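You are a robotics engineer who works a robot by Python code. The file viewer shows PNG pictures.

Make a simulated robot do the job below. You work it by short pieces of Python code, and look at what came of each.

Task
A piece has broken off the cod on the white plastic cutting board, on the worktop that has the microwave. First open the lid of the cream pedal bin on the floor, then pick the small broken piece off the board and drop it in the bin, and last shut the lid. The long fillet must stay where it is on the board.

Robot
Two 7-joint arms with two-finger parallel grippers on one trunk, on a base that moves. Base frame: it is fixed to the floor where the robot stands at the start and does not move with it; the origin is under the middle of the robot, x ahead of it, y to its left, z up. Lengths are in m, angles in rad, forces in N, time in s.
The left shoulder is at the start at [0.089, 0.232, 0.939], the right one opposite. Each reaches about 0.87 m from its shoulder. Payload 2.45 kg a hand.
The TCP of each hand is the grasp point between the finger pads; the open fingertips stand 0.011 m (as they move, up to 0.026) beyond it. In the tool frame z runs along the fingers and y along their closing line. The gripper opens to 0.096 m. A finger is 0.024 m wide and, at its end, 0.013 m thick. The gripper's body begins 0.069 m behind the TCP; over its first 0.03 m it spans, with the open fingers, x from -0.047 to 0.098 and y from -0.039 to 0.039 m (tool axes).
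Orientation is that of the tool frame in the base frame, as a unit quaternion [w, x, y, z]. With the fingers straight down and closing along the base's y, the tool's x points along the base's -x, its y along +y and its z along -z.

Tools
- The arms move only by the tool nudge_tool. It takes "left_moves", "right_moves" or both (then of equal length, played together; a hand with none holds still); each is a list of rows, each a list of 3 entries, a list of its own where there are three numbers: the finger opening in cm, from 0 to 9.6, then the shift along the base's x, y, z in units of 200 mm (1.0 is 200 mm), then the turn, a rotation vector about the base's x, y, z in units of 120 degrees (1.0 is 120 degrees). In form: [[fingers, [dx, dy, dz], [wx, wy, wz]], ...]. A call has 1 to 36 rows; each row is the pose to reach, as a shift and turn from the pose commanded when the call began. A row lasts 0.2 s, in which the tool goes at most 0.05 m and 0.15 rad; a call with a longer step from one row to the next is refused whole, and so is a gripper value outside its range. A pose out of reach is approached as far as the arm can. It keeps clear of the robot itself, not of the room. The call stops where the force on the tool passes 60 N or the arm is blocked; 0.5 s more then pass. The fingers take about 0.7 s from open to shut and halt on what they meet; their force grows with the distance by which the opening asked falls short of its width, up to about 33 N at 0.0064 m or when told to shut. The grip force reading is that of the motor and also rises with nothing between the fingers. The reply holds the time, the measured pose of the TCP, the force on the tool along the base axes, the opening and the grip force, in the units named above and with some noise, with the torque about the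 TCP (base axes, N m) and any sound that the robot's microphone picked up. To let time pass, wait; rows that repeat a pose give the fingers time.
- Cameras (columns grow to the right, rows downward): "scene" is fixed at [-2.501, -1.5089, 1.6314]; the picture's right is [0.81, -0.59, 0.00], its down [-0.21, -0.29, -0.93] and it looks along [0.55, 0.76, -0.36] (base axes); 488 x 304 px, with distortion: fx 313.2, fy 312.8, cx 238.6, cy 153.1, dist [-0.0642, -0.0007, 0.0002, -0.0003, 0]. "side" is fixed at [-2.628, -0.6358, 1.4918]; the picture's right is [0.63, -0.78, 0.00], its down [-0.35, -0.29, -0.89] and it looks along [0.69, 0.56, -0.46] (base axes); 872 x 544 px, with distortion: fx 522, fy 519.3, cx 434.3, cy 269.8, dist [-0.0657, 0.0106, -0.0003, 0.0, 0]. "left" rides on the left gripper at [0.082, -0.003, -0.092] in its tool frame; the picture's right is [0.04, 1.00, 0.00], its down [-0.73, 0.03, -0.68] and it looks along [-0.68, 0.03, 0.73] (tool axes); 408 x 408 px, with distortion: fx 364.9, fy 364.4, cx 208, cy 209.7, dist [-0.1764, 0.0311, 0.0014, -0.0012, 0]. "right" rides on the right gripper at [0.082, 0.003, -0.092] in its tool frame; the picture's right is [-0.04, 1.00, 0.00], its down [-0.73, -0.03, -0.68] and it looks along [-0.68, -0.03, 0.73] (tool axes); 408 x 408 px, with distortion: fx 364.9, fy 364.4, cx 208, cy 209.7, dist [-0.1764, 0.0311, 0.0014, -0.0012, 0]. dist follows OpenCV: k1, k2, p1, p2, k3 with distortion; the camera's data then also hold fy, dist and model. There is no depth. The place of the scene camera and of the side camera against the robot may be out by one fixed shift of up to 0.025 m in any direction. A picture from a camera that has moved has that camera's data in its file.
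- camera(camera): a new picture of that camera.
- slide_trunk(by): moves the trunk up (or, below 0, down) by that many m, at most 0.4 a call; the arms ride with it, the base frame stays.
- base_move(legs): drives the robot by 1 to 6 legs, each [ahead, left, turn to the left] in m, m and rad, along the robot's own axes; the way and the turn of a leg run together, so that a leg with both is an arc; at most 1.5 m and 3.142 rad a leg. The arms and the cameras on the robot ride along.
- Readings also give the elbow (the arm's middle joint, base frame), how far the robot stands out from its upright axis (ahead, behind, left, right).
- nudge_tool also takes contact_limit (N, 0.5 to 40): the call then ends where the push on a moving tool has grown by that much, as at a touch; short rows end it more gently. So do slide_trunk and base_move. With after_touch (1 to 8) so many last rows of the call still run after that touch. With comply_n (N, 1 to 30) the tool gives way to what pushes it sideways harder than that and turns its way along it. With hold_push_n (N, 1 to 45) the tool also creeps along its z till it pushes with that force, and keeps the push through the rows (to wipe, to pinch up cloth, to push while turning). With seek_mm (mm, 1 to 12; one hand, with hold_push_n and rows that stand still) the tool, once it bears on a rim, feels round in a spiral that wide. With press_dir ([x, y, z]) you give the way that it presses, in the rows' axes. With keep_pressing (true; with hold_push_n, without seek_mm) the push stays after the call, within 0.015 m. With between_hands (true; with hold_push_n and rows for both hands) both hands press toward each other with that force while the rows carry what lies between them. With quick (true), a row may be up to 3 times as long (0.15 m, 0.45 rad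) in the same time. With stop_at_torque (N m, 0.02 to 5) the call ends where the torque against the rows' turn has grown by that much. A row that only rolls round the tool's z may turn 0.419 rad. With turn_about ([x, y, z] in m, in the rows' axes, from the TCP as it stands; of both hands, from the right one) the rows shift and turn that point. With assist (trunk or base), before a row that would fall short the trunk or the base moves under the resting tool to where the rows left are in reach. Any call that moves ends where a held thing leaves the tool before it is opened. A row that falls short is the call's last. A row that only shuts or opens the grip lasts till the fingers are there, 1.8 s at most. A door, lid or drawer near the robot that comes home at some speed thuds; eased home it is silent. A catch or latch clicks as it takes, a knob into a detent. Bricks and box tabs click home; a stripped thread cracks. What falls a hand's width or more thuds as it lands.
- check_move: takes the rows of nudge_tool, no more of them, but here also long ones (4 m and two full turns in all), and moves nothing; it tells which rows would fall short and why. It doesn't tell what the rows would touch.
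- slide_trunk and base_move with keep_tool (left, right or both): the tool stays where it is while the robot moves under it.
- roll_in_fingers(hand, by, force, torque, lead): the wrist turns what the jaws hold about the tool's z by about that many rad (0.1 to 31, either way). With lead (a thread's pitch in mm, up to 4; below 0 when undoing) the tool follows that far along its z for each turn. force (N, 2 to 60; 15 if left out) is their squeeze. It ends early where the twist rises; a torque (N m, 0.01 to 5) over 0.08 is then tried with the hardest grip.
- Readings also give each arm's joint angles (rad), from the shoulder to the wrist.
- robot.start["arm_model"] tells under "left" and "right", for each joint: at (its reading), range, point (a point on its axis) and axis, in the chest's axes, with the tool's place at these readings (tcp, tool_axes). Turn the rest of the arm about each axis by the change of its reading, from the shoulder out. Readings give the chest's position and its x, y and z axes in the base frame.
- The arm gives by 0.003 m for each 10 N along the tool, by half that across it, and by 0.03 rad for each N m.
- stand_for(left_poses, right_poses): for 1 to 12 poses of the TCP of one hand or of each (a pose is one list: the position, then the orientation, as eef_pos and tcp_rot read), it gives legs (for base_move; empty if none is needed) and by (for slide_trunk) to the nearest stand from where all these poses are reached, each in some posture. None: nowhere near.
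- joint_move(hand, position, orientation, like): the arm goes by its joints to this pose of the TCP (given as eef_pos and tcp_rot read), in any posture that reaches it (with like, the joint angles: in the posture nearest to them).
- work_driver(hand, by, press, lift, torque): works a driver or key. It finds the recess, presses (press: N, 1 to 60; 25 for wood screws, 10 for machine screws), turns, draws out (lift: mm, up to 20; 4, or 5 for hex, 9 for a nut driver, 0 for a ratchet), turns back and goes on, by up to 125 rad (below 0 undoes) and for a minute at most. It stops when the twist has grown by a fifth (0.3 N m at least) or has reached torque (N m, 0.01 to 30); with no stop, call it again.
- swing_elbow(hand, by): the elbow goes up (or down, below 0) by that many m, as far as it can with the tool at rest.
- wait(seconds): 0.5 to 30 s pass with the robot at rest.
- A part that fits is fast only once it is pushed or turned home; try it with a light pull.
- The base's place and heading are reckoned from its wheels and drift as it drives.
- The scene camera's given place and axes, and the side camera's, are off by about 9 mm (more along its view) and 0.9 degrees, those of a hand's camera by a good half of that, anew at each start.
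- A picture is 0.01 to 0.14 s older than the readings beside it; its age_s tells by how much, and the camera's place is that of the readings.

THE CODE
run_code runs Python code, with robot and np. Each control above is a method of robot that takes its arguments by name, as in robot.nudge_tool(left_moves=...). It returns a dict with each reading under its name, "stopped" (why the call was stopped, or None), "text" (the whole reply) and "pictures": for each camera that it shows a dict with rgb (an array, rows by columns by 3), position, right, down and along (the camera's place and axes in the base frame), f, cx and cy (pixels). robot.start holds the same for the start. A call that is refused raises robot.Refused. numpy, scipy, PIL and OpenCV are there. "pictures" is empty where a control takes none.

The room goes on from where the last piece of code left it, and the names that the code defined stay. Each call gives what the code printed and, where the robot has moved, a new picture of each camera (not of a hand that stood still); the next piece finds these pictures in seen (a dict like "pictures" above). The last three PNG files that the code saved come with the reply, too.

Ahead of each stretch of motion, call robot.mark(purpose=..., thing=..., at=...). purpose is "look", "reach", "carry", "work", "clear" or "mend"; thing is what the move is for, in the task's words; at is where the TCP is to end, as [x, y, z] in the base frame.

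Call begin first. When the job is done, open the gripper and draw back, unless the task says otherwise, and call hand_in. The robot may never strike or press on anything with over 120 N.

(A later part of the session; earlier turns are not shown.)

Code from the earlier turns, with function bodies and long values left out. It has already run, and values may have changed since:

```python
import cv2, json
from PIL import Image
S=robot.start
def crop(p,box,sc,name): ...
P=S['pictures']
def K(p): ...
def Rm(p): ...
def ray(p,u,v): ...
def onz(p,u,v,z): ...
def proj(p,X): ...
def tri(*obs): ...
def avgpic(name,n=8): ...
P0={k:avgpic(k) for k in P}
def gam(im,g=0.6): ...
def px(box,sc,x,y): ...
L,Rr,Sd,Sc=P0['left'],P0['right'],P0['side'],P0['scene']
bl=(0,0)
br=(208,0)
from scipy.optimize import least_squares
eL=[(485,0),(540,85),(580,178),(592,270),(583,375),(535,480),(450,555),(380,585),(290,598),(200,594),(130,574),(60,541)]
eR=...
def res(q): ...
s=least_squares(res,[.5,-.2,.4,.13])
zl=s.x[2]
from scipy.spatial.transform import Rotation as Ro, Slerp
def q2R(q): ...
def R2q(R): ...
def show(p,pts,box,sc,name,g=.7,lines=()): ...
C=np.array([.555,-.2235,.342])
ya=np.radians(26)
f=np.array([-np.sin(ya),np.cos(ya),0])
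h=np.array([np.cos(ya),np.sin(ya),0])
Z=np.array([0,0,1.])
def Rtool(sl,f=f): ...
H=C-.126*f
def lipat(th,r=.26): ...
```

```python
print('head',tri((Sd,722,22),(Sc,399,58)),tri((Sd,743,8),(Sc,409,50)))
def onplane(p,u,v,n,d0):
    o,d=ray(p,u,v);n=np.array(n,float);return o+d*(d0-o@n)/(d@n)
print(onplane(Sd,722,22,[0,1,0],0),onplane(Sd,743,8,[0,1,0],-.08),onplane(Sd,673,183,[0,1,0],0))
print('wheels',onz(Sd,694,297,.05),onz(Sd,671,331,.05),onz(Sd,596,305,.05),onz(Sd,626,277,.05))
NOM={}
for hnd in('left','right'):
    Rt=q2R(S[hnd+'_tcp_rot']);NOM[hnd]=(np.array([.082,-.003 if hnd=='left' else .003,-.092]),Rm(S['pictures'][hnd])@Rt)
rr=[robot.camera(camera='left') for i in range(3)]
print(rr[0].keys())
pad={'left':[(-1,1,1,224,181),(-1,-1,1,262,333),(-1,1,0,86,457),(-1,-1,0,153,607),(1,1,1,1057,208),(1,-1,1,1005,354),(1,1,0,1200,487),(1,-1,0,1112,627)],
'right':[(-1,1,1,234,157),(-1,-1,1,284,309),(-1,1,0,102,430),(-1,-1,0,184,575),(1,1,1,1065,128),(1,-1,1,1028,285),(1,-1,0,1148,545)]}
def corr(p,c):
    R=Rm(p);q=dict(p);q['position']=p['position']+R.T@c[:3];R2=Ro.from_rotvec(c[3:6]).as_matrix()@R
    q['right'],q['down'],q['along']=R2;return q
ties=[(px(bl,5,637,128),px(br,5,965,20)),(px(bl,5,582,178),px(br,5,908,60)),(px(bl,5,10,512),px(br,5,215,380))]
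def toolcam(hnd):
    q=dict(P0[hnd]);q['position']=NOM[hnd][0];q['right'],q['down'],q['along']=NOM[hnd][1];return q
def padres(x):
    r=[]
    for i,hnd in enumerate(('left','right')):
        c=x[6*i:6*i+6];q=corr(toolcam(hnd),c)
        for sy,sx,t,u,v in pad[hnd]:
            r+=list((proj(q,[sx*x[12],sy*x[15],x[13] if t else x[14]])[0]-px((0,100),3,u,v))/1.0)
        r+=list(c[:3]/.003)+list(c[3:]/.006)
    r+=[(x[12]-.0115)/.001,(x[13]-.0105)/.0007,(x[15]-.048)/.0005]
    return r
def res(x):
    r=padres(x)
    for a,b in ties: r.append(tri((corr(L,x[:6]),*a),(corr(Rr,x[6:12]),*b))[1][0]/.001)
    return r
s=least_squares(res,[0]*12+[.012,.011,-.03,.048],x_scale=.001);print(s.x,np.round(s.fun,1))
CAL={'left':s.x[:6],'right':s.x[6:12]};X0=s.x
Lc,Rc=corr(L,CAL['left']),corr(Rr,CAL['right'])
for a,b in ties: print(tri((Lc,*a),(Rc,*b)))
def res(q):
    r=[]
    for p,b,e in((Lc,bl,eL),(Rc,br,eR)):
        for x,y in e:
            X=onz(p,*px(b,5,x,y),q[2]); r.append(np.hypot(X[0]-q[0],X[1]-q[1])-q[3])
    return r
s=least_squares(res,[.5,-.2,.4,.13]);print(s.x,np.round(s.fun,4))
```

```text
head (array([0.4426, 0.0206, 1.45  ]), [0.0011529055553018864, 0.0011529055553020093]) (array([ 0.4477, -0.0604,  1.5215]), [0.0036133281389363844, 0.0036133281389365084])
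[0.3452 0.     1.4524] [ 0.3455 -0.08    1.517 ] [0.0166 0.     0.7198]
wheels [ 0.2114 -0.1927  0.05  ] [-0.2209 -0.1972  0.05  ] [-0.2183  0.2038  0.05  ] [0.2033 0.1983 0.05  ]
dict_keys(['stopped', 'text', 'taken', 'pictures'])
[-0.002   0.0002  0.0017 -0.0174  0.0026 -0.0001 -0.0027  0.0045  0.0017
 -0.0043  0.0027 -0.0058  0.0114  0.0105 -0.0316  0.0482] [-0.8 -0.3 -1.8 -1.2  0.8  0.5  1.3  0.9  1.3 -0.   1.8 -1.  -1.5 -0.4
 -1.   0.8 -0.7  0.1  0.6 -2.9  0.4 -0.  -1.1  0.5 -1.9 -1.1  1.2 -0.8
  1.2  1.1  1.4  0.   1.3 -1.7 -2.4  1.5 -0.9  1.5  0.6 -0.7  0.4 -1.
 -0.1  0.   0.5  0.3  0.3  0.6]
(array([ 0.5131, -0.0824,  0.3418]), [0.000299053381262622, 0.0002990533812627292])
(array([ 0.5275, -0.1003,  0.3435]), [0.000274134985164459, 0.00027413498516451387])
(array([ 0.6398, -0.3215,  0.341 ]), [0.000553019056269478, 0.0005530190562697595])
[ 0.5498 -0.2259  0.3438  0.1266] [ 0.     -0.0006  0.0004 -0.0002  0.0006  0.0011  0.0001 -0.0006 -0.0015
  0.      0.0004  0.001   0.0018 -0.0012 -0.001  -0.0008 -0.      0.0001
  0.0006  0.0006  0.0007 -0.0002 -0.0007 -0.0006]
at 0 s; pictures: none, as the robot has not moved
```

```python
AM=S['arm_model']
def fk(hnd,q):
    m=AM[hnd];R=np.eye(3);t=np.zeros(3);pts=[]
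    for i in range(7):
        p=np.array(m['point'][i]);a=np.array(m['axis'][i]);pts.append(R@p+t)
        Ri=Ro.from_rotvec(a/np.linalg.norm(a)*(q[i]-m['at'][i])).as_matrix()
        t=t+R@(p-Ri@p);R=R@Ri
    return R@np.array(m['tcp'])+t,R@np.array(m['tool_axes']).T,np.array(pts)
def Rz(a): return Ro.from_rotvec([0,0,a]).as_matrix()
def chest(st,dz=0,base=S):
    return Rz(st[2])@np.array(base['chest position'])+[st[0],st[1],dz],Rz(st[2])@np.array(base['chest axes']).T
def ik(hnd,p,R,ch,q0,w=.003):
    cp,cR=ch;lo,hi=np.array(AM[hnd]['range']).T;q0=np.clip(q0,lo+1e-3,hi-1e-3)
    def res(q):
        pp,RR,_=fk(hnd,q);return np.r_[cp+cR@pp-p,.3*Ro.from_matrix(cR@RR@R.T).as_rotvec(),w*(q-q0)]
    s=least_squares(res,q0,bounds=(lo,hi));return s.x,np.linalg.norm(s.fun[:6]),fk(hnd,s.x)[2]@cR.T+cp
ch=chest((0,0,0));pp,RR,_=fk('left',S['left_joint angles']);print(ch[0]+ch[1]@pp,ch[1]@RR)
C=np.array([.5498,-.2259,.342]);H=C-.126*f
print(onz(Rc,*px(br,5,215,380),.342),onz(Rc,*px(br,5,122,205),.342),onz(Lc,*px(bl,5,634,118),.342),onz(Lc,*px(bl,5,568,0),.342))
for st in((.06,-.22,0),(.1,-.2,0),(.1,-.1,-.35)):
  for s0,s1 in((15,75),):
    print(st,s0,s1);ch=chest(st);q=np.array(S['left_joint angles'])
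    pp,RR,_=fk('left',q);p0=ch[0]+ch[1]@pp;R0=ch[1]@RR
    R=Rtool(s0);p1=lipat(0)-.09*R[:,2];sl=Slerp([0,1],Ro.from_matrix([R0,R]))
    path=[(p0+(p1-p0)*k,sl(k).as_matrix()) for k in np.linspace(.25,1,4)]
    for k in np.linspace(0,1,6):
        R=Rtool(s0+(s1-s0)*k);path.append((lipat(105*k)-.025*R[:,2],R))
    for p,R in path:
        q,e,pts=ik('left',p,R,ch,q);print(np.round(p,2),np.round(q,2),round(e,4),'el',np.round(pts[3],2),'wr',np.round(pts[5],2))
```

```text
[0.447  0.0413 0.8301] [[-1.     -0.0031  0.0044]
 [-0.0031  1.     -0.0012]
 [-0.0044 -0.0012 -1.    ]]
[ 0.6388 -0.3217  0.342 ] [ 0.5779 -0.3526  0.342 ] [ 0.5097 -0.0831  0.342 ] [ 0.4744 -0.1003  0.342 ]
(0.06, -0.22, 0) 15 75
[ 0.49 -0.14  0.71] [ 1.38  0.71 -1.08  2.26  1.29 -1.58  1.5 ] 0.0 el [0.4  0.22 0.81] wr [ 0.47 -0.08  0.91]
[ 0.48 -0.1   0.6 ] [ 0.96  1.02 -1.12  2.25  1.07 -0.9   1.29] 0.0001 el [0.28 0.29 0.78] wr [0.44 0.02 0.76]
[ 0.47 -0.07  0.48] [ 1.25  1.06 -1.92  1.9   0.81  0.11  1.5 ] 0.0002 el [0.29 0.3  0.81] wr [0.4  0.09 0.6 ]
[ 0.45 -0.03  0.37] [ 0.93  0.78 -1.93  1.19  0.74  0.89  1.62] 0.0001 el [0.29 0.24 0.72] wr [0.37 0.15 0.42]
[ 0.48 -0.08  0.35] [ 0.93  0.64 -1.91  1.09  0.77  0.83  1.63] 0.0 el [0.3  0.19 0.69] wr [0.39 0.1  0.4 ]
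[ 0.49 -0.1   0.45] [ 1.02  0.92 -1.71  1.71  0.85  0.21  1.49] 0.0001 el [0.29 0.27 0.76] wr [0.41 0.06 0.54]
[ 0.51 -0.15  0.53] [ 1.08  0.91 -1.49  2.02  0.7  -0.4   1.76] 0.0001 el [0.31 0.27 0.77] wr [ 0.44 -0.    0.66]
[ 0.55 -0.22  0.59] [ 1.33  0.66 -1.48  2.02  0.86 -0.86  1.87] 0.0 el [0.39 0.2  0.78] wr [ 0.49 -0.1   0.75]
[ 0.59 -0.3   0.62] [ 1.51  0.3  -1.47  1.71  1.05 -1.14  1.86] 0.0 el [0.46 0.09 0.81] wr [ 0.55 -0.22  0.81]
[ 0.63 -0.39  0.62] [ 1.58 -0.13 -1.46  1.1   1.19 -1.29  1.67] 0.0001 el [ 0.47 -0.06  0.83] wr [ 0.61 -0.35  0.82]
(0.1, -0.2, 0) 15 75
[ 0.52 -0.13  0.71] [ 1.37  0.7  -1.09  2.28  1.28 -1.59  1.53] 0.0 el [0.44 0.23 0.81] wr [ 0.5  -0.06  0.91]
[ 0.5  -0.09  0.6 ] [ 0.94  1.02 -1.14  2.31  0.99 -0.91  1.37] 0.0001 el [0.32 0.31 0.78] wr [0.46 0.03 0.76]
[ 0.48 -0.06  0.48] [ 0.99  1.09 -1.67  1.97  0.9   0.01  1.3 ] 0.0002 el [0.3  0.32 0.79] wr [0.41 0.1  0.6 ]
[ 0.45 -0.03  0.37] [ 0.81  0.82 -1.81  1.3   0.7   0.81  1.54] 0.0001 el [0.3  0.26 0.71] wr [0.37 0.15 0.42]
[ 0.48 -0.08  0.35] [ 0.82  0.67 -1.78  1.2   0.73  0.75  1.54] 0.0 el [0.32 0.22 0.68] wr [0.39 0.1  0.4 ]
[ 0.49 -0.1   0.45] [ 0.75  0.92 -1.44  1.81  0.76  0.09  1.43] 0.0001 el [0.28 0.29 0.73] wr [0.41 0.06 0.54]
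[ 0.51 -0.15  0.53] [ 0.81  0.87 -1.26  2.12  0.6  -0.55  1.71] 0.0001 el [0.31 0.28 0.73] wr [ 0.44 -0.    0.66]
[ 0.55 -0.22  0.59] [ 1.08  0.6  -1.26  2.11  0.72 -1.06  1.84] 0.0 el [0.4  0.2  0.72] wr [ 0.49 -0.1   0.75]
[ 0.59 -0.3   0.62] [ 1.29  0.23 -1.28  1.8   0.87 -1.35  1.86] 0.0 el [0.47 0.08 0.75] wr [ 0.55 -0.22  0.81]
[ 0.63 -0.39  0.62] [ 1.43 -0.16 -1.3   1.21  0.96 -1.44  1.72] 0.0001 el [ 0.49 -0.05  0.79] wr [ 0.61 -0.35  0.82]
(0.1, -0.1, -0.35) 15 75
[ 0.51 -0.17  0.71] [ 1.36  0.71 -1.1   2.37  1.2  -1.61  1.66] 0.0 el [0.56 0.2  0.81] wr [ 0.5  -0.1   0.91]
[ 0.49 -0.12  0.6 ] [ 0.86  1.06 -1.17  2.45  0.62 -0.94  1.71] 0.0001 el [0.46 0.32 0.78] wr [0.46 0.   0.76]
[ 0.47 -0.07  0.48] [ 0.06  0.99 -0.74  2.11  0.24 -0.21  1.68] 0.0001 el [0.32 0.36 0.74] wr [0.42 0.09 0.59]
[ 0.45 -0.03  0.37] [-0.02  0.71 -0.74  1.45  0.23  0.59  1.64] 0.0001 el [0.27 0.31 0.68] wr [0.37 0.15 0.42]
[ 0.48 -0.08  0.35] [ 0.12  0.6  -0.8   1.35  0.21  0.53  1.66] 0.0 el [0.28 0.27 0.65] wr [0.39 0.1  0.4 ]
[ 0.49 -0.1   0.45] [-0.    0.75 -0.65  1.93  0.22 -0.1   1.7 ] 0.0001 el [0.28 0.32 0.68] wr [0.41 0.06 0.54]
[ 0.51 -0.15  0.53] [ 0.21  0.73 -0.67  2.24  0.31 -0.75  1.76] 0.0 el [0.33 0.29 0.67] wr [ 0.44 -0.    0.66]
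[ 0.55 -0.22  0.59] [ 0.6   0.48 -0.76  2.22  0.44 -1.34  1.79] 0.0 el [0.41 0.19 0.64] wr [ 0.49 -0.1   0.75]
[ 0.59 -0.3   0.62] [ 0.93  0.19 -0.81  1.88  0.52 -1.64  1.79] 0.0 el [0.47 0.06 0.67] wr [ 0.55 -0.22  0.81]
[ 0.63 -0.39  0.62] [ 1.2  -0.1  -0.84  1.27  0.55 -1.66  1.7 ] 0.0001 el [ 0.5  -0.06  0.73] wr [ 0.61 -0.35  0.82]
at 0 s; pictures: none, as the robot has not moved
```

```python
robot.mark(purpose='reach',thing='lid of the cream pedal bin',at=[0.48,-0.08,0.35])
r=robot.base_move(legs=[[0.075,-0.22,0]]);print(r['text'])
P1={k:avgpic(k) for k in P};S1=r
```

```text
t: 2.3
left_eef_pos: [0.5255, -0.1837, 0.8247]
left_tcp_rot: [0.0, -0.001, 1.0, 0.002]
left_ft_force: [-0.4, -0.6, 0.2]
left_ft_torque: [0.04, 0.01, -0.02]
left_finger_gap: 0.0961
left_grasp_force: 0.1
left_joint angles: [1.749, 0.356, -1.096, 1.97, 1.587, -2.014, 1.581]
left_elbow: [0.4905, 0.1001, 0.8978]
right_eef_pos: [0.5538, -0.6069, 0.8431]
right_tcp_rot: [-0.001, 0.0, 1.0, 0.001]
right_ft_force: [0.0, 0.9, 0.5]
right_ft_torque: [0.03, 0.04, 0.01]
right_finger_gap: 0.0961
right_grasp_force: 0.2
right_joint angles: [1.625, 1.199, -0.867, 1.929, 1.623, -2.012, 0.705]
right_elbow: [0.3091, -0.7652, 0.9156]
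trunk travel left (down, up): [-0.113, 0.454]
robot x, y, heading: [0.0759, -0.2234, 0.002]
stands out: [0.531, 0.3, 0.395, 0.623]
chest position: [0.1502, -0.2256, 0.9448]
chest axes: [[0.941, 0.0026, -0.3385], [-0.0018, 1.0, 0.0025], [0.3385, -0.0018, 0.941]]
at 2 s; pictures: scene, right, left, side
```

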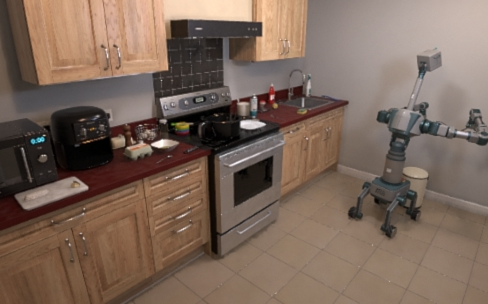

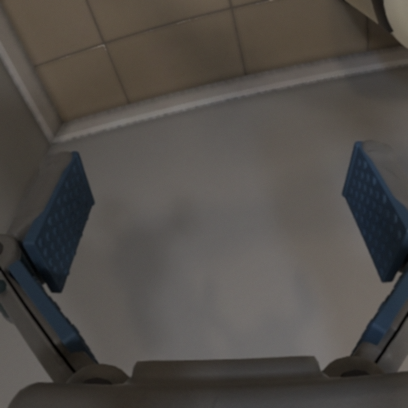

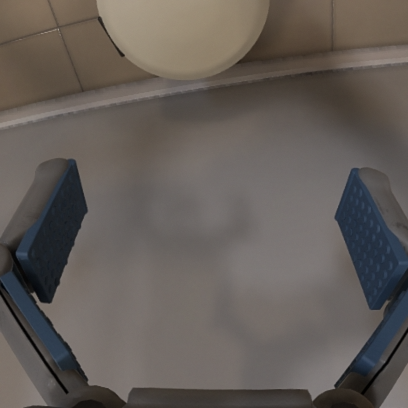

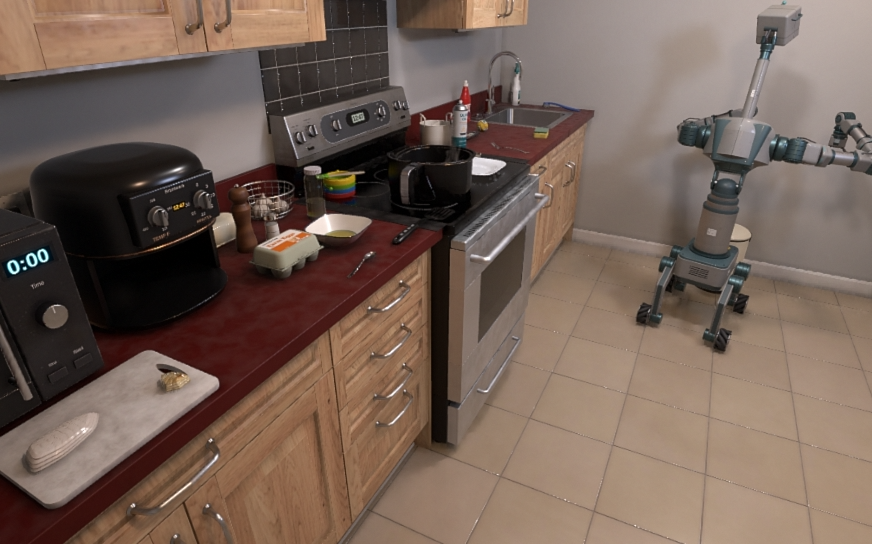

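```python
def tcp_from_cam(p,hnd='left'):
    Rt=Rm(p).T@NOM[hnd][1];return p['position']-Rt@NOM[hnd][0],Rt
print(tcp_from_cam(P1['left']),'corner',onz(corr(P1['right'],CAL['right']),62,123,0),onz(corr(P1['right'],CAL['right']),2,5,0))
CUR={'p':np.array(S1['left_eef_pos']),'R':q2R(S1['left_tcp_rot']),'g':9.6}
def mkrows(poses):
    return [[float(g),[float(x) for x in (p-CUR['p'])/.2],[float(x) for x in Ro.from_matrix(R@CUR['R'].T).as_rotvec()/np.radians(120)]] for p,R,g in poses]
def curve(p1,R1,g1,ctrl=(),step=.042,rstep=.13,start=None,nmin=1):
    p0,R0,g0=start or (CUR['p'],CUR['R'],CUR['g'])
    from math import comb
    Pc=np.array([p0,*ctrl,p1]);m=len(Pc)-1;t=np.linspace(0,1,400)
    B=sum(comb(m,i)*((1-t)**(m-i)*t**i)[:,None]*Pc[i] for i in range(m+1))
    sL=np.r_[0,np.cumsum(np.linalg.norm(np.diff(B,axis=0),axis=1))]
    ang=Ro.from_matrix(R1@R0.T).magnitude();n=max(nmin,int(np.ceil(max(sL[-1]/step,ang/rstep))))
    sl=Slerp([0,1],Ro.from_matrix([R0,R1]))
    return [(np.array([np.interp(k*sL[-1],sL,B[:,j]) for j in range(3)]),sl(k).as_matrix(),g0+(g1-g0)*k) for k in np.linspace(0,1,n+1)[1:]]
def chk(poses):
    r=robot.check_move(left_moves=mkrows(poses));print(len(poses),'rows:',r['text']);return r
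def go(poses,**kw):
    r=robot.nudge_tool(left_moves=mkrows(poses),**kw);print(r['text'])
    if r['stopped'] or np.linalg.norm(np.array(r['left_eef_pos'])-poses[-1][0])>.008:
        print('OFF/STOP',r['stopped']);CUR.update(p=np.array(r['left_eef_pos']),R=q2R(r['left_tcp_rot']),g=poses[-1][2])
    else: CUR.update(p=poses[-1][0],R=poses[-1][1],g=poses[-1][2])
    return r
R=Rtool(13);pre=lipat(0)-.085*R[:,2]
path=curve(pre,R,3.5,ctrl=[pre+[0,.02,.17]])
print(pre);c=chk(path);print({k:v for k,v in c.items() if k!='pictures'})
```

```text
(array([ 0.5267, -0.1841,  0.825 ]), array([[-1.    , -0.0041, -0.0023],
       [-0.0041,  1.    ,  0.0033],
       [ 0.0023,  0.0033, -1.    ]])) corner [ 0.9631 -1.0561  0.    ] [ 0.6109 -1.1239  0.    ]
[ 0.4548 -0.031   0.3611]
12 rows: every row is in reach
{'stopped': None, 'text': 'every row is in reach', 'every row is in reach': ''}
at 2 s; pictures: scene, side
```

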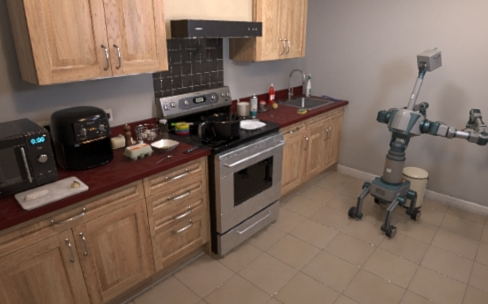

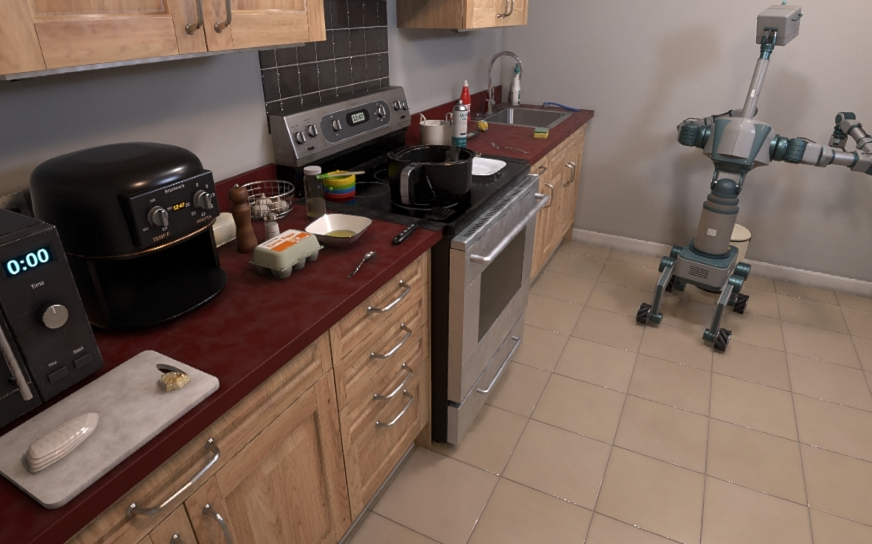

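```python
arc=[]
for k in np.linspace(0,1,15):
    Rk=Rtool(13+67*k);arc.append((lipat(108*k)-.025*Rk[:,2],Rk,2))
c=chk(path+arc)
r=go(path[:9]);L2=avgpic('left');S2=r
if not r['stopped'] and abs(r['chest position'][2]-.945)<.01:
    r=go(path[9:]);L3=avgpic('left');S3=r
def binlines(C,Rb=.1266):
    a=np.linspace(0,2*np.pi,60)
    return [C+Rb*np.c_[np.cos(a),np.sin(a),0*a],np.array([C+f*u+h*v for u,v in((.123,.03),(.145,.03),(.145,-.03),(.123,-.03))])]
show(corr(L2,CAL['left']),[],(0,0,408,408),2.5,'a.png',lines=binlines(C))
show(corr(L3,CAL['left']),[],(0,0,408,408),2.5,'b.png',lines=binlines(C))
```

```text
27 rows: every row is in reach
t: 5.3
left_eef_pos: [0.4615, -0.0353, 0.4892]
left_tcp_rot: [0.109, -0.137, 0.865, -0.471]
left_ft_force: [0.7, 0.0, -0.4]
left_ft_torque: [0.04, 0.0, 0.0]
left_finger_gap: 0.0501
left_grasp_force: 0.0
left_joint angles: [0.496, 1.143, -1.028, 1.932, 2.122, -0.286, -0.035]
left_elbow: [0.2052, 0.3071, 0.7795]
right_eef_pos: [0.5531, -0.6048, 0.8435]
right_tcp_rot: [-0.001, -0.001, 1.0, 0.0]
right_ft_force: [0.1, -0.6, 0.0]
right_ft_torque: [-0.03, -0.04, -0.01]
right_finger_gap: 0.0961
right_grasp_force: 0.0
right_joint angles: [1.621, 1.199, -0.869, 1.923, 1.62, -2.009, 0.7]
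right_elbow: [0.309, -0.7686, 0.9144]
left joints allow a turn about the tool's z of: [3.142, -3.665]
trunk travel left (down, up): [-0.113, 0.454]
robot x, y, heading: [0.0747, -0.2211, 0.003]
stands out: [0.531, 0.302, 0.61, 0.621]
chest position: [0.1487, -0.2238, 0.9453]
chest axes: [[0.9418, 0.0021, -0.3362], [-0.0021, 1.0, 0.0003], [0.3362, 0.0004, 0.9418]]
t: 6.5
left_eef_pos: [0.4539, -0.0301, 0.3657]
left_tcp_rot: [0.138, -0.174, 0.762, -0.608]
left_ft_force: [0.0, 0.3, -0.4]
left_ft_torque: [0.01, 0.01, 0.03]
left_finger_gap: 0.0346
left_grasp_force: 0.1
left_joint angles: [0.195, 0.581, -0.501, 1.189, 2.459, -0.927, -0.757]
left_elbow: [0.1493, 0.1872, 0.6465]
right_eef_pos: [0.5528, -0.6049, 0.8438]
right_tcp_rot: [0.0, -0.001, 1.0, 0.0]
right_ft_force: [0.2, -0.7, -0.3]
right_ft_torque: [0.01, 0.01, 0.03]
right_finger_gap: 0.0961
right_grasp_force: 0.1
right_joint angles: [1.623, 1.199, -0.869, 1.923, 1.621, -2.011, 0.7]
right_elbow: [0.309, -0.7686, 0.9144]
left joints allow a turn about the tool's z of: [2.443, -3.84]
trunk travel left (down, up): [-0.113, 0.454]
robot x, y, heading: [0.0747, -0.2211, 0.003]
stands out: [0.531, 0.302, 0.485, 0.621]
chest position: [0.1484, -0.2241, 0.9448]
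chest axes: [[0.9417, 0.0023, -0.3365], [-0.0022, 1.0, 0.0006], [0.3365, 0.0001, 0.9417]]
at 7 s; pictures: scene, left, side, a.png, b.png
```

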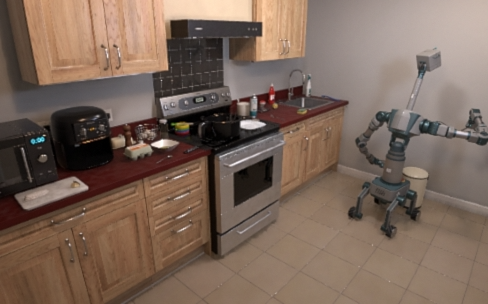

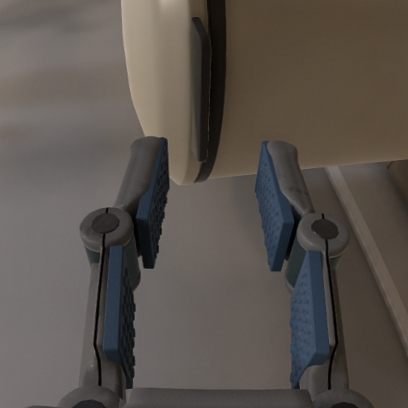

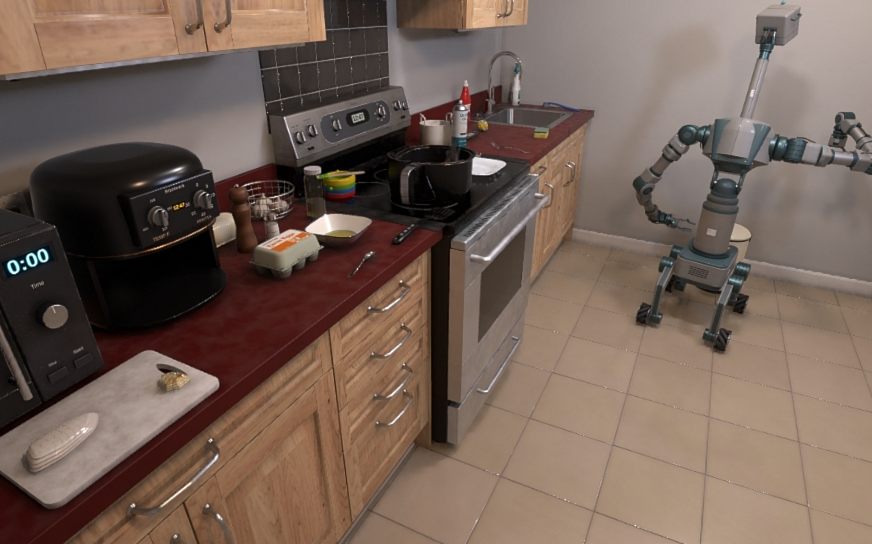

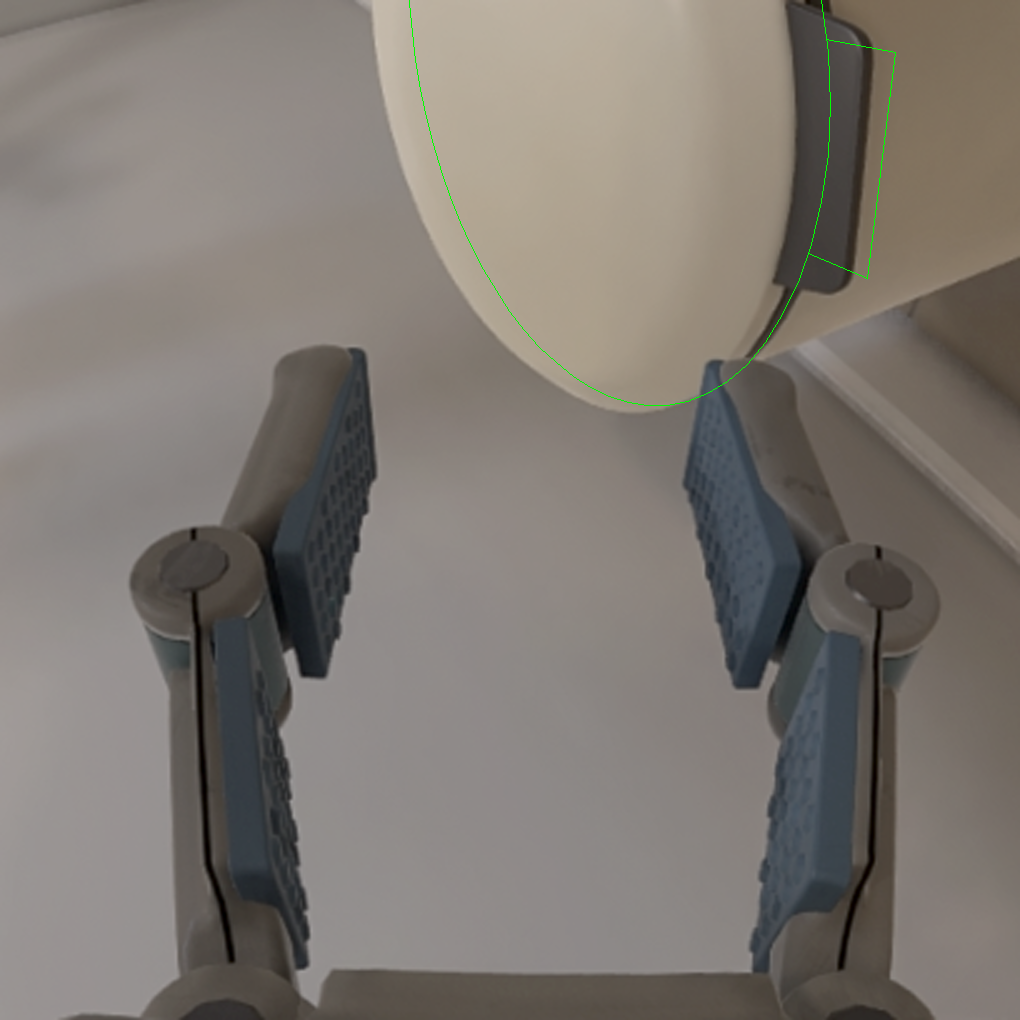

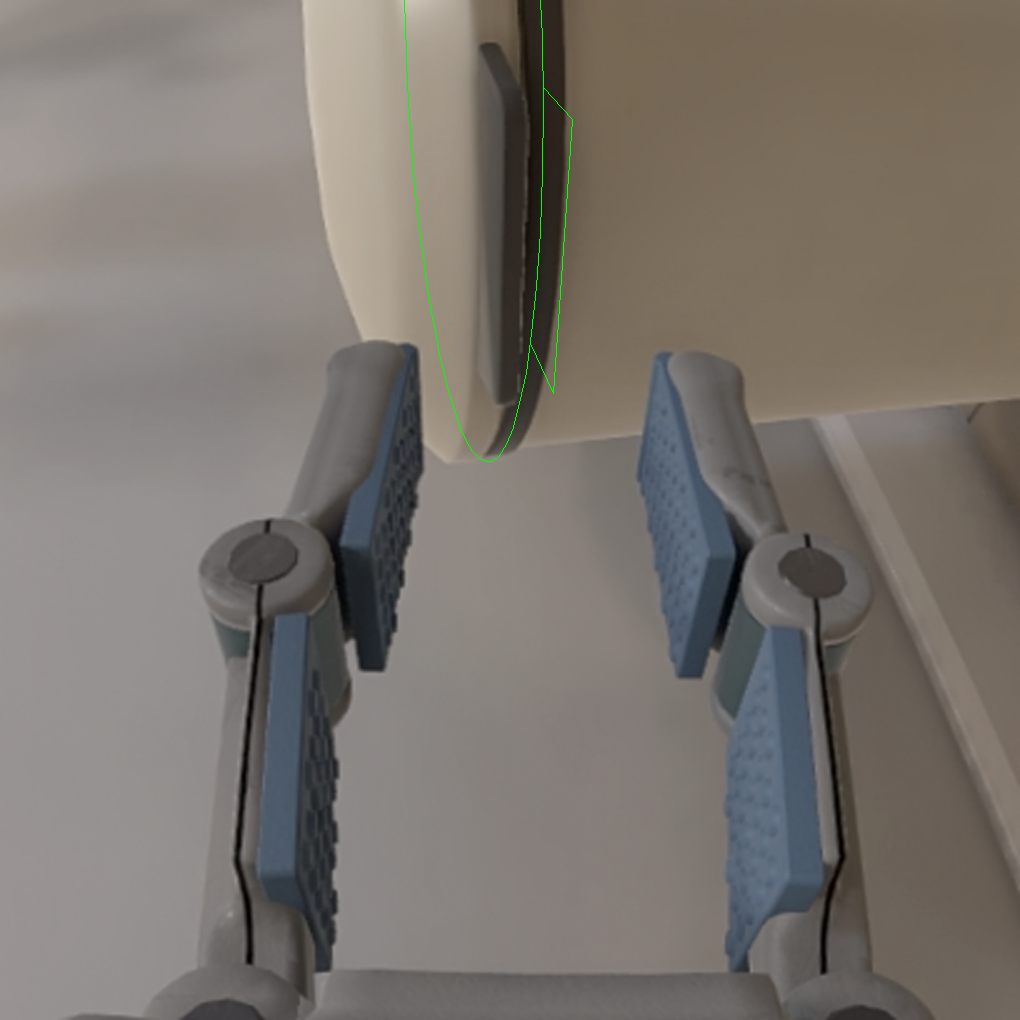

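```python
L4=avgpic('left',12)
print(tcp_from_cam(L2)[0],path[8][0],tcp_from_cam(L3)[0],tcp_from_cam(L4),CUR)
crop(gam(L2['rgb'],.6),(270,0,390,150),7,'a.png')
crop(gam(L4['rgb'],.5),(150,0,280,200),6,'b.png')
```

```text
[ 0.4615 -0.0352  0.4894] [ 0.4623 -0.0385  0.4854] [ 0.454  -0.0286  0.3651] (array([ 0.454 , -0.0286,  0.3651]), array([[-0.9013, -0.0977,  0.4221],
       [-0.4333,  0.1981, -0.8792],
       [ 0.0023, -0.9753, -0.2208]])) {'p': array([ 0.4548, -0.031 ,  0.3611]), 'R': array([[-0.8988, -0.0986,  0.4271],
       [-0.4384,  0.2022, -0.8758],
       [ 0.    , -0.9744, -0.225 ]]), 'g': np.float64(3.5)}
at 7 s; pictures: a.png, b.png
```

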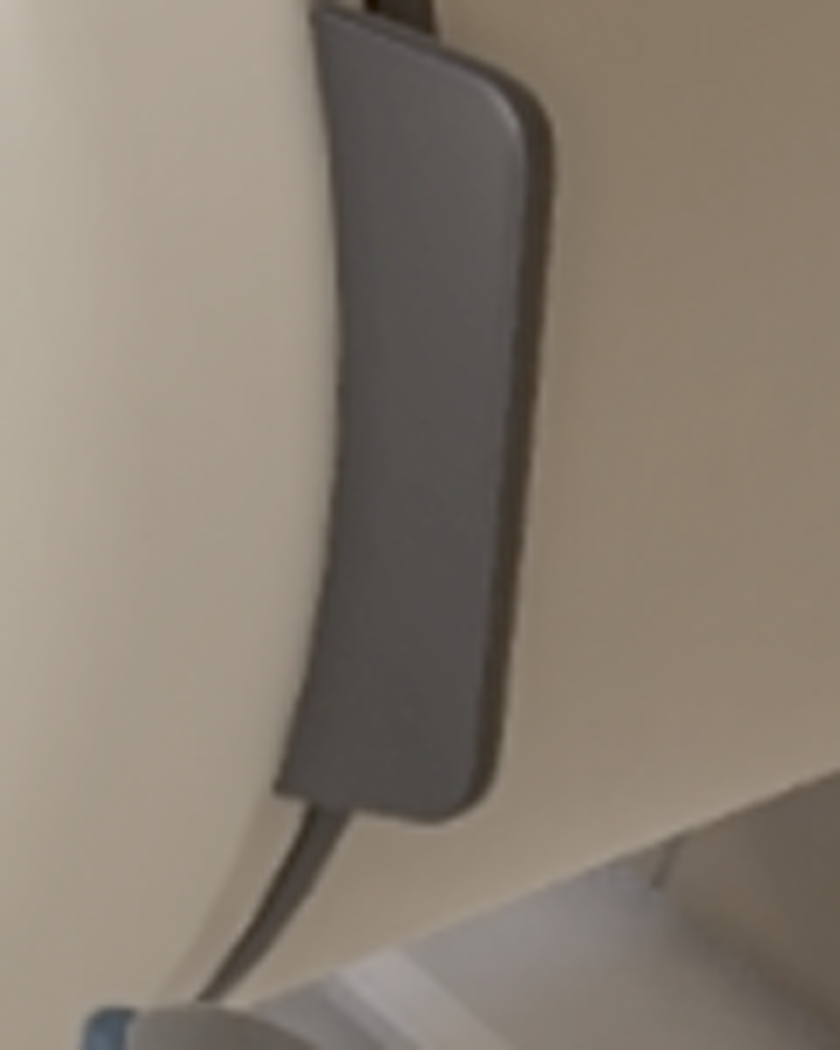

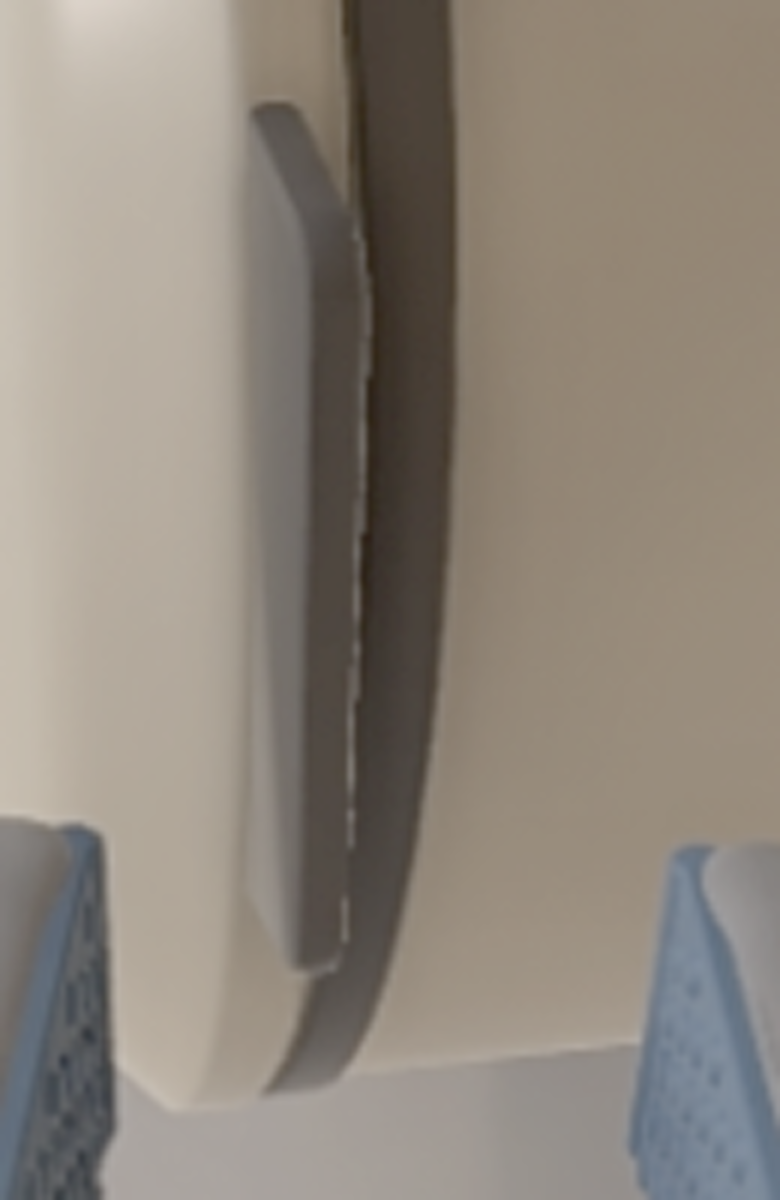

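```python
CUR['p'],CUR['R']=tcp_from_cam(L4)
A=corr(L2,CAL['left']);B=corr(L4,CAL['left'])
pa=lambda x,y:px((270,0),7,x,y);pb=lambda x,y:px((150,0),6,x,y)
j1=tri((A,*pa(312,12)),(B,*pb(250,110)));j2=tri((A,*pa(276,793)),(B,*pb(248,890)));print(j1,j2)
zt=(j1[0][2]+j2[0][2])/2
loc=lambda X:np.array([(X-C)@f,(X-C)@h,X[2]])
print('j',loc(j1[0]),loc(j2[0]))
for n,xy in dict(edge1=(528,170),edge2=(505,450),edge3=(476,750),rim=(338,420),rim2=(332,200),rim3=(315,620),side1=(470,78),side2=(420,822)).items(): print(n,loc(onz(A,*pa(*xy),zt)))
ue=loc(onz(A,*pa(505,450),zt))[0];ur=loc(onz(A,*pa(338,420),zt))[0]
for n,xy in dict(top=(305,600),bot=(355,600)).items(): print(n,loc(onplane(B,*pb(*xy),f,C@f+ue)))
for n,xy in dict(lidbot=(366,480),ringbot=(454,480),top=(250,480)).items(): print(n,loc(onplane(B,*pb(*xy),f,C@f+ur)))
tc=corr(toolcam('left'),CAL['left'])
print('tips',onplane(tc,*pb(100,830),[1,0,0],.0114),onplane(tc,*pb(675,850),[1,0,0],.0114),onplane(tc,*pb(630,1150),[1,0,0],-.0114),onplane(tc,*pb(116,1130),[1,0,0],-.0114))
# dome profile
for xy in((303,0),(306,100),(318,200),(335,275),(360,335)):
    o,d=ray(B,*px((0,0),2.5,*xy));t=((C-o)[:2]@d[:2])/(d[:2]@d[:2]);X=o+t*d;print('dome',np.linalg.norm((X-C)[:2]),X[2])
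A1=corr(P1['left'],CAL['left'])
for z in(.342,.35):print('hinge',loc(onz(A1,98,18,z)),loc(onz(A1,122,57,z)),loc(onz(Rc,*px(br,5,215,380),z)),loc(onz(Rc,*px(br,5,122,205),z)),'rim',[round(np.linalg.norm((onz(Lc,*px(bl,5,*e),z)-C)[:2]),4) for e in eL[::3]])
crop(gam(P1['left']['rgb'],.6),(80,0,180,90),9,'a.png');crop(gam(P1['right']['rgb'],.5),(328,0,408,70),10,'b.png')
```

```text
(array([ 0.4622, -0.1345,  0.3549]), [0.0006831543669497796, 0.0006831543669496923]) (array([ 0.5293, -0.1001,  0.3544]), [0.0003554416022862903, 0.0003554416022862283])
j [ 0.1205 -0.0387  0.3549] [0.122  0.0367 0.3544]
edge1 [ 0.1458 -0.0293  0.3546]
edge2 [ 0.1463 -0.0051  0.3546]
edge3 [0.1469 0.0232 0.3546]
rim [ 0.1263 -0.0032  0.3546]
rim2 [ 0.1238 -0.0231  0.3546]
rim3 [0.1254 0.0168 0.3546]
side1 [ 0.1387 -0.0359  0.3546]
side2 [0.1413 0.0326 0.3546]
top [ 0.1463 -0.0052  0.3547]
bot [ 0.1463 -0.0049  0.3505]
lidbot [ 0.1263 -0.0072  0.3451]
ringbot [ 0.1263 -0.0068  0.337 ]
top [ 0.1263 -0.0077  0.3555]
tips [ 0.0114 -0.0178  0.0259] [0.0114 0.0176 0.0259] [-0.0114  0.0173  0.0246] [-0.0114 -0.0175  0.025 ]
dome 0.026806128015759614 0.3871056708160454
dome 0.0042123853462886105 0.38857392506066224
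dome 0.0364044934070409 0.3875198916072449
dome 0.06118378616547056 0.38431411999912063
dome 0.08145412750807648 0.3781888482079316
hinge [-0.1216 -0.0305  0.342 ] [-0.12   0.039  0.342] [-0.1251  0.038   0.342 ] [-0.1262 -0.0303  0.342 ] rim [np.float64(0.1261), np.float64(0.1261), np.float64(0.1272), np.float64(0.1277)]
hinge [-0.1189 -0.0311  0.35  ] [-0.1172  0.0374  0.35  ] [-0.1245  0.0347  0.35  ] [-0.1255 -0.0327  0.35  ] rim [np.float64(0.1287), np.float64(0.1278), np.float64(0.1252), np.float64(0.1227)]
at 7 s; pictures: a.png, b.png
```

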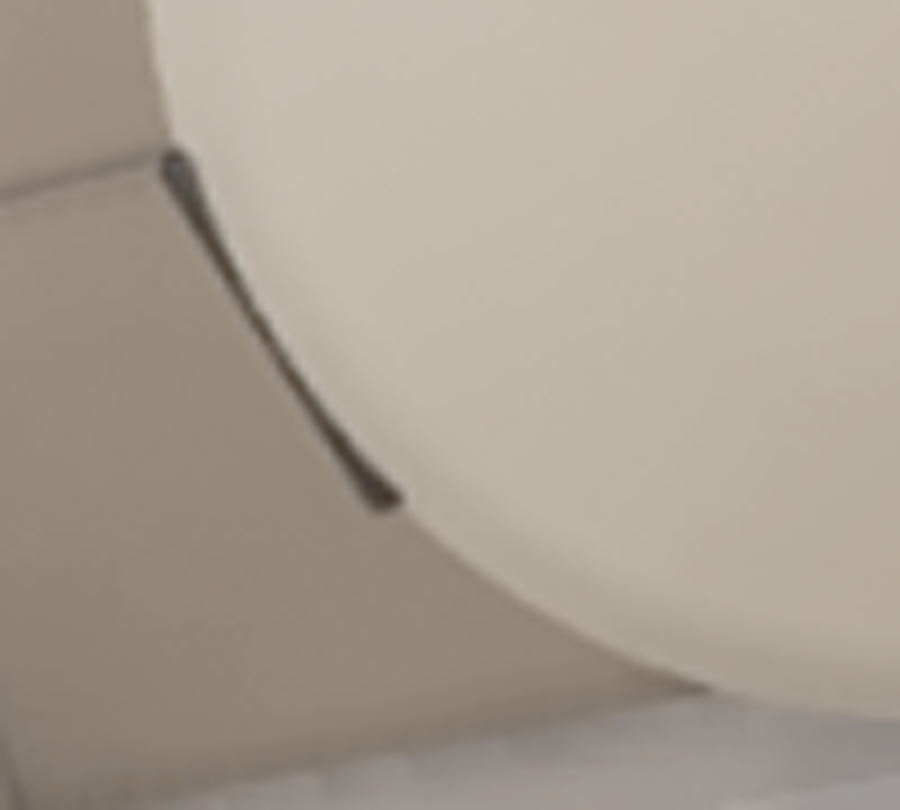

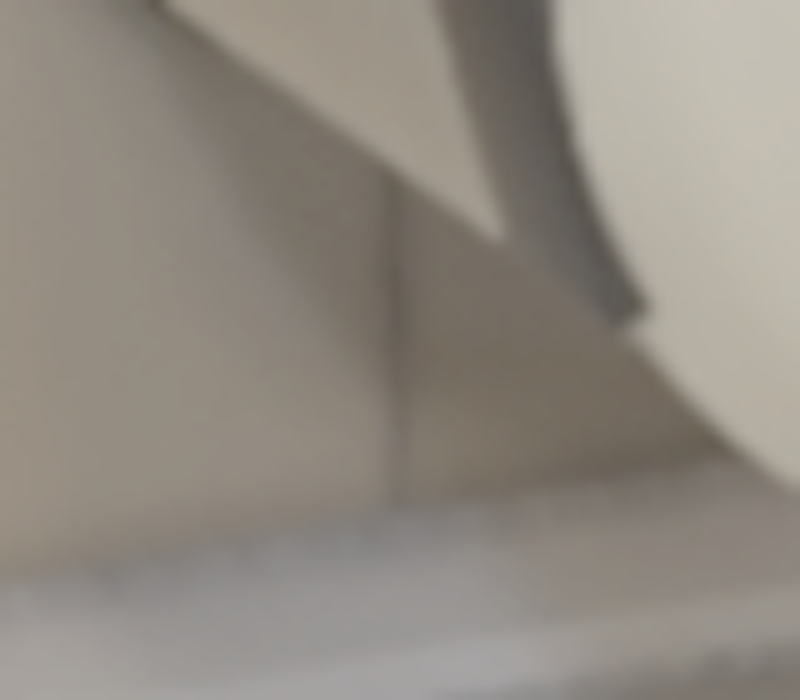

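```python
lipmid=C+.1463*f-.001*h
ya=np.radians(27);f=np.array([-np.sin(ya),np.cos(ya),0]);h=np.array([np.cos(ya),np.sin(ya),0])
C=lipmid-.1463*f;C[2]=0
HU,HZ=-.122,.347
def lidpt(u,z,th,v=0):
    t=np.radians(th);du,dz=u-HU,z-HZ
    return C+(HU+du*np.cos(t)-dz*np.sin(t))*f+(HZ+du*np.sin(t)+dz*np.cos(t))*Z+v*h
def cage(th,rel,g=1.8,u=.132,z=.3425):
    R=Rtool(th+rel,f);return lidpt(u,z,th)-.0255*R[:,2]-g/200*R[:,1],R,g
p,R,g=cage(0,13)
robot.mark(purpose='reach',thing='lid of the cream pedal bin',at=[float(x) for x in p])
path=[(p+.036*f+.003*Z,R,2.4),(p+.018*f+.001*Z,R,1.8),(p+.006*f,R,1.8),(p,R,1.8)]
print(CUR['p'],p)
r=go(path);L5=avgpic('left')
def liplines(th):
    a=np.linspace(0,2*np.pi,80)
    return [np.array([lidpt(.1263*np.cos(x),.345,th,.1263*np.sin(x)) for x in a])]+[np.array([lidpt(u,z,th,v) for u,v in((.121,.0375),(.1463,.0375),(.1463,-.0375),(.121,-.0375))]) for z in(.3505,.3547)]
show(corr(L5,CAL['left']),[],(0,0,408,408),2.5,'a.png',lines=liplines(0));print(tcp_from_cam(L5)[0])
```

```text
[ 0.454  -0.0286  0.3651] [ 0.4809 -0.0873  0.357 ]
t: 7.7
left_eef_pos: [0.4807, -0.0885, 0.3571]
left_tcp_rot: [0.147, -0.183, 0.762, -0.603]
left_ft_force: [-0.2, -0.3, 0.6]
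left_ft_torque: [0.01, -0.03, -0.01]
left_finger_gap: 0.0181
left_grasp_force: 0.1
left_joint angles: [0.26, 0.466, -0.539, 1.166, 2.388, -0.82, -0.731]
left_elbow: [0.1671, 0.1463, 0.6268]
right_eef_pos: [0.5535, -0.6046, 0.8443]
right_tcp_rot: [-0.001, -0.001, 1.0, 0.0]
right_ft_force: [0.8, -0.2, 0.4]
right_ft_torque: [0.0, 0.0, 0.0]
right_finger_gap: 0.0961
right_grasp_force: 0.0
right_joint angles: [1.623, 1.199, -0.869, 1.923, 1.621, -2.011, 0.7]
right_elbow: [0.309, -0.7686, 0.9144]
left joints allow a turn about the tool's z of: [2.443, -3.84]
trunk travel left (down, up): [-0.113, 0.454]
robot x, y, heading: [0.0747, -0.2211, 0.003]
stands out: [0.531, 0.301, 0.448, 0.622]
chest position: [0.1486, -0.2246, 0.9447]
chest axes: [[0.9414, 0.0023, -0.3372], [-0.0021, 1.0, 0.0011], [0.3372, -0.0004, 0.9414]]
[ 0.4815 -0.0878  0.3559]
at 8 s; pictures: scene, left, side, a.png
```

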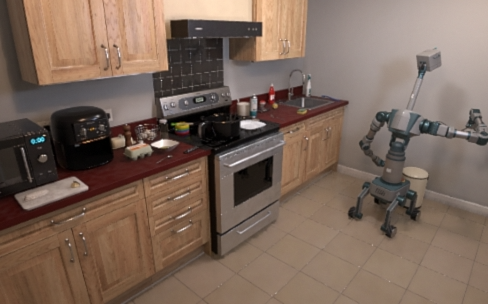

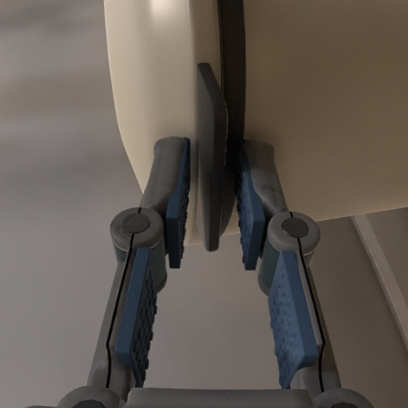

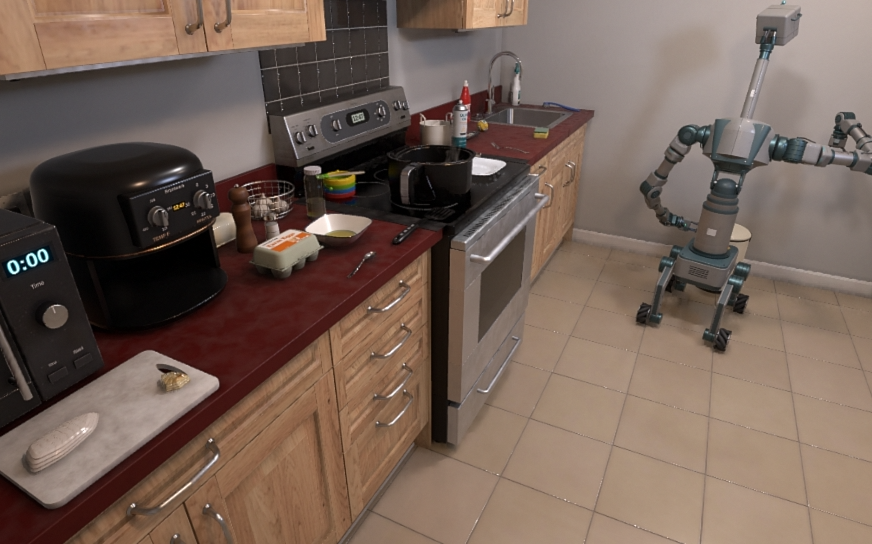

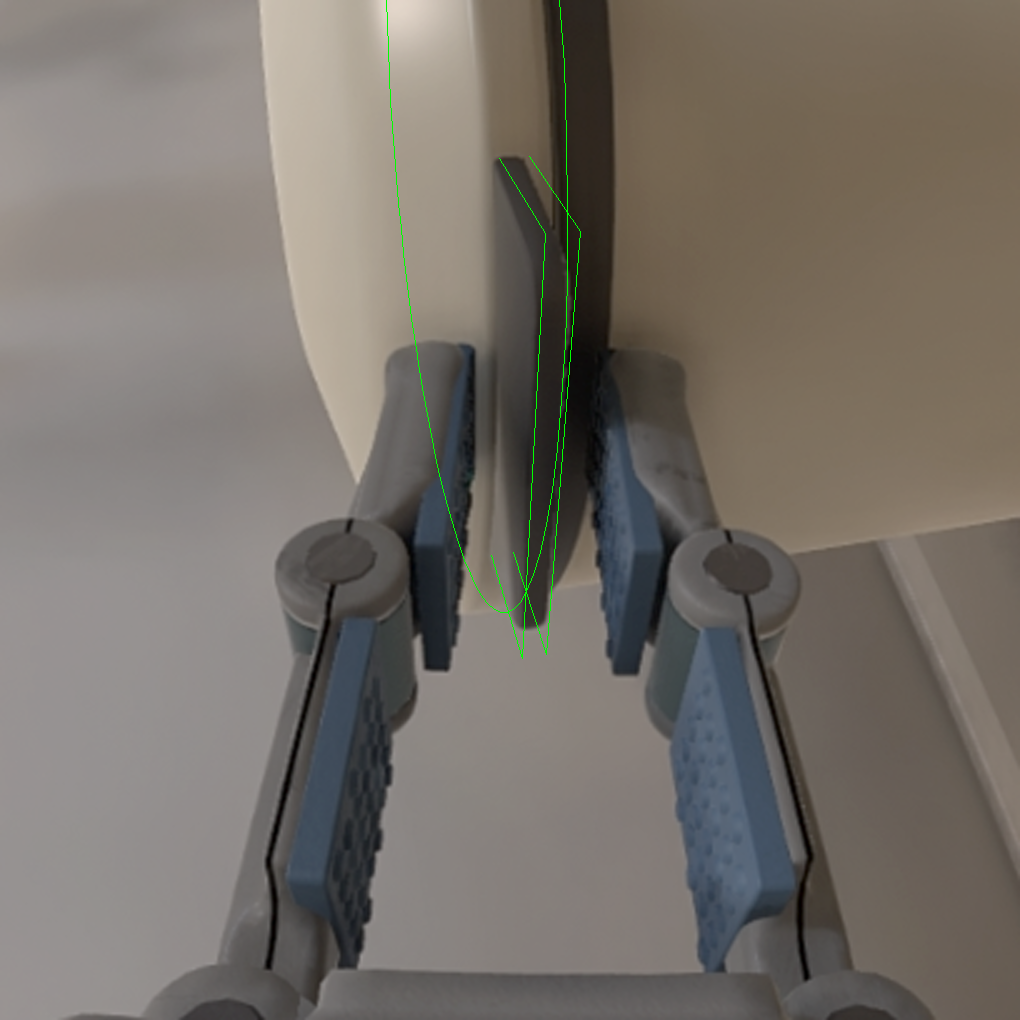

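```python
def relof(th): return float(np.interp(th,[0,45,105],[13,0,-16]))
def arcpose(th,g=1.8,u=.132):
    rel=relof(th);z=.3505-max(0,np.tan(np.radians(rel)))*(.1463-u)
    return cage(th,rel,g,u,z)
path=[arcpose(t) for t in(1,4,8,13,19,25,31,37,43,48,52,55)]
c=chk(path+[arcpose(t) for t in range(60,111,5)])
robot.mark(purpose='work',thing='lid of the cream pedal bin',at=[float(x) for x in arcpose(95)[0]])
r=go(path);L6=avgpic('left')
show(corr(L6,CAL['left']),[],(0,0,408,408),2.5,'a.png',lines=liplines(55));print(tcp_from_cam(L6)[0],CUR['p'])
```

```text
23 rows: left hand would fall short: row 23 (row 23: joint 2 at its end (1 is at the shoulder); short by 0.021 m and 0.07 rad; no clear posture reaches the last pose from here; it does with the base 0.1 m ahead and 0.0 to the left; it does with the tool turned by [-0.471, -0.244, 0.0] rad about the base axes; with assist the robot looks for a place from which the rows are in reach)
t: 11.0
left_eef_pos: [0.5393, -0.1996, 0.5803]
left_tcp_rot: [0.077, -0.224, 0.921, -0.31]
left_ft_force: [1.0, 2.4, 2.6]
left_ft_torque: [0.04, -0.01, 0.0]
left_finger_gap: 0.0181
left_grasp_force: 0.0
left_joint angles: [0.677, 0.478, -0.752, 2.108, 0.707, -1.312, 1.438]
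left_elbow: [0.2876, 0.1456, 0.6483]
right_eef_pos: [0.5534, -0.6045, 0.8444]
right_tcp_rot: [-0.001, -0.001, 1.0, 0.0]
right_ft_force: [0.5, -0.3, 0.5]
right_ft_torque: [-0.03, -0.01, -0.02]
right_finger_gap: 0.0961
right_grasp_force: 0.2
right_joint angles: [1.625, 1.199, -0.867, 1.927, 1.623, -2.012, 0.703]
right_elbow: [0.309, -0.7686, 0.9144]
left joints allow a turn about the tool's z of: [6.283, -2.269]
trunk travel left (down, up): [-0.113, 0.454]
robot x, y, heading: [0.0747, -0.2211, 0.003]
stands out: [0.531, 0.301, 0.448, 0.622]
chest position: [0.149, -0.2237, 0.9441]
chest axes: [[0.941, 0.0025, -0.3385], [-0.0021, 1.0, 0.0014], [0.3385, -0.0006, 0.941]]
[ 0.5394 -0.1993  0.5814] [ 0.5379 -0.1991  0.5828]
at 11 s; pictures: scene, left, side, a.png
```

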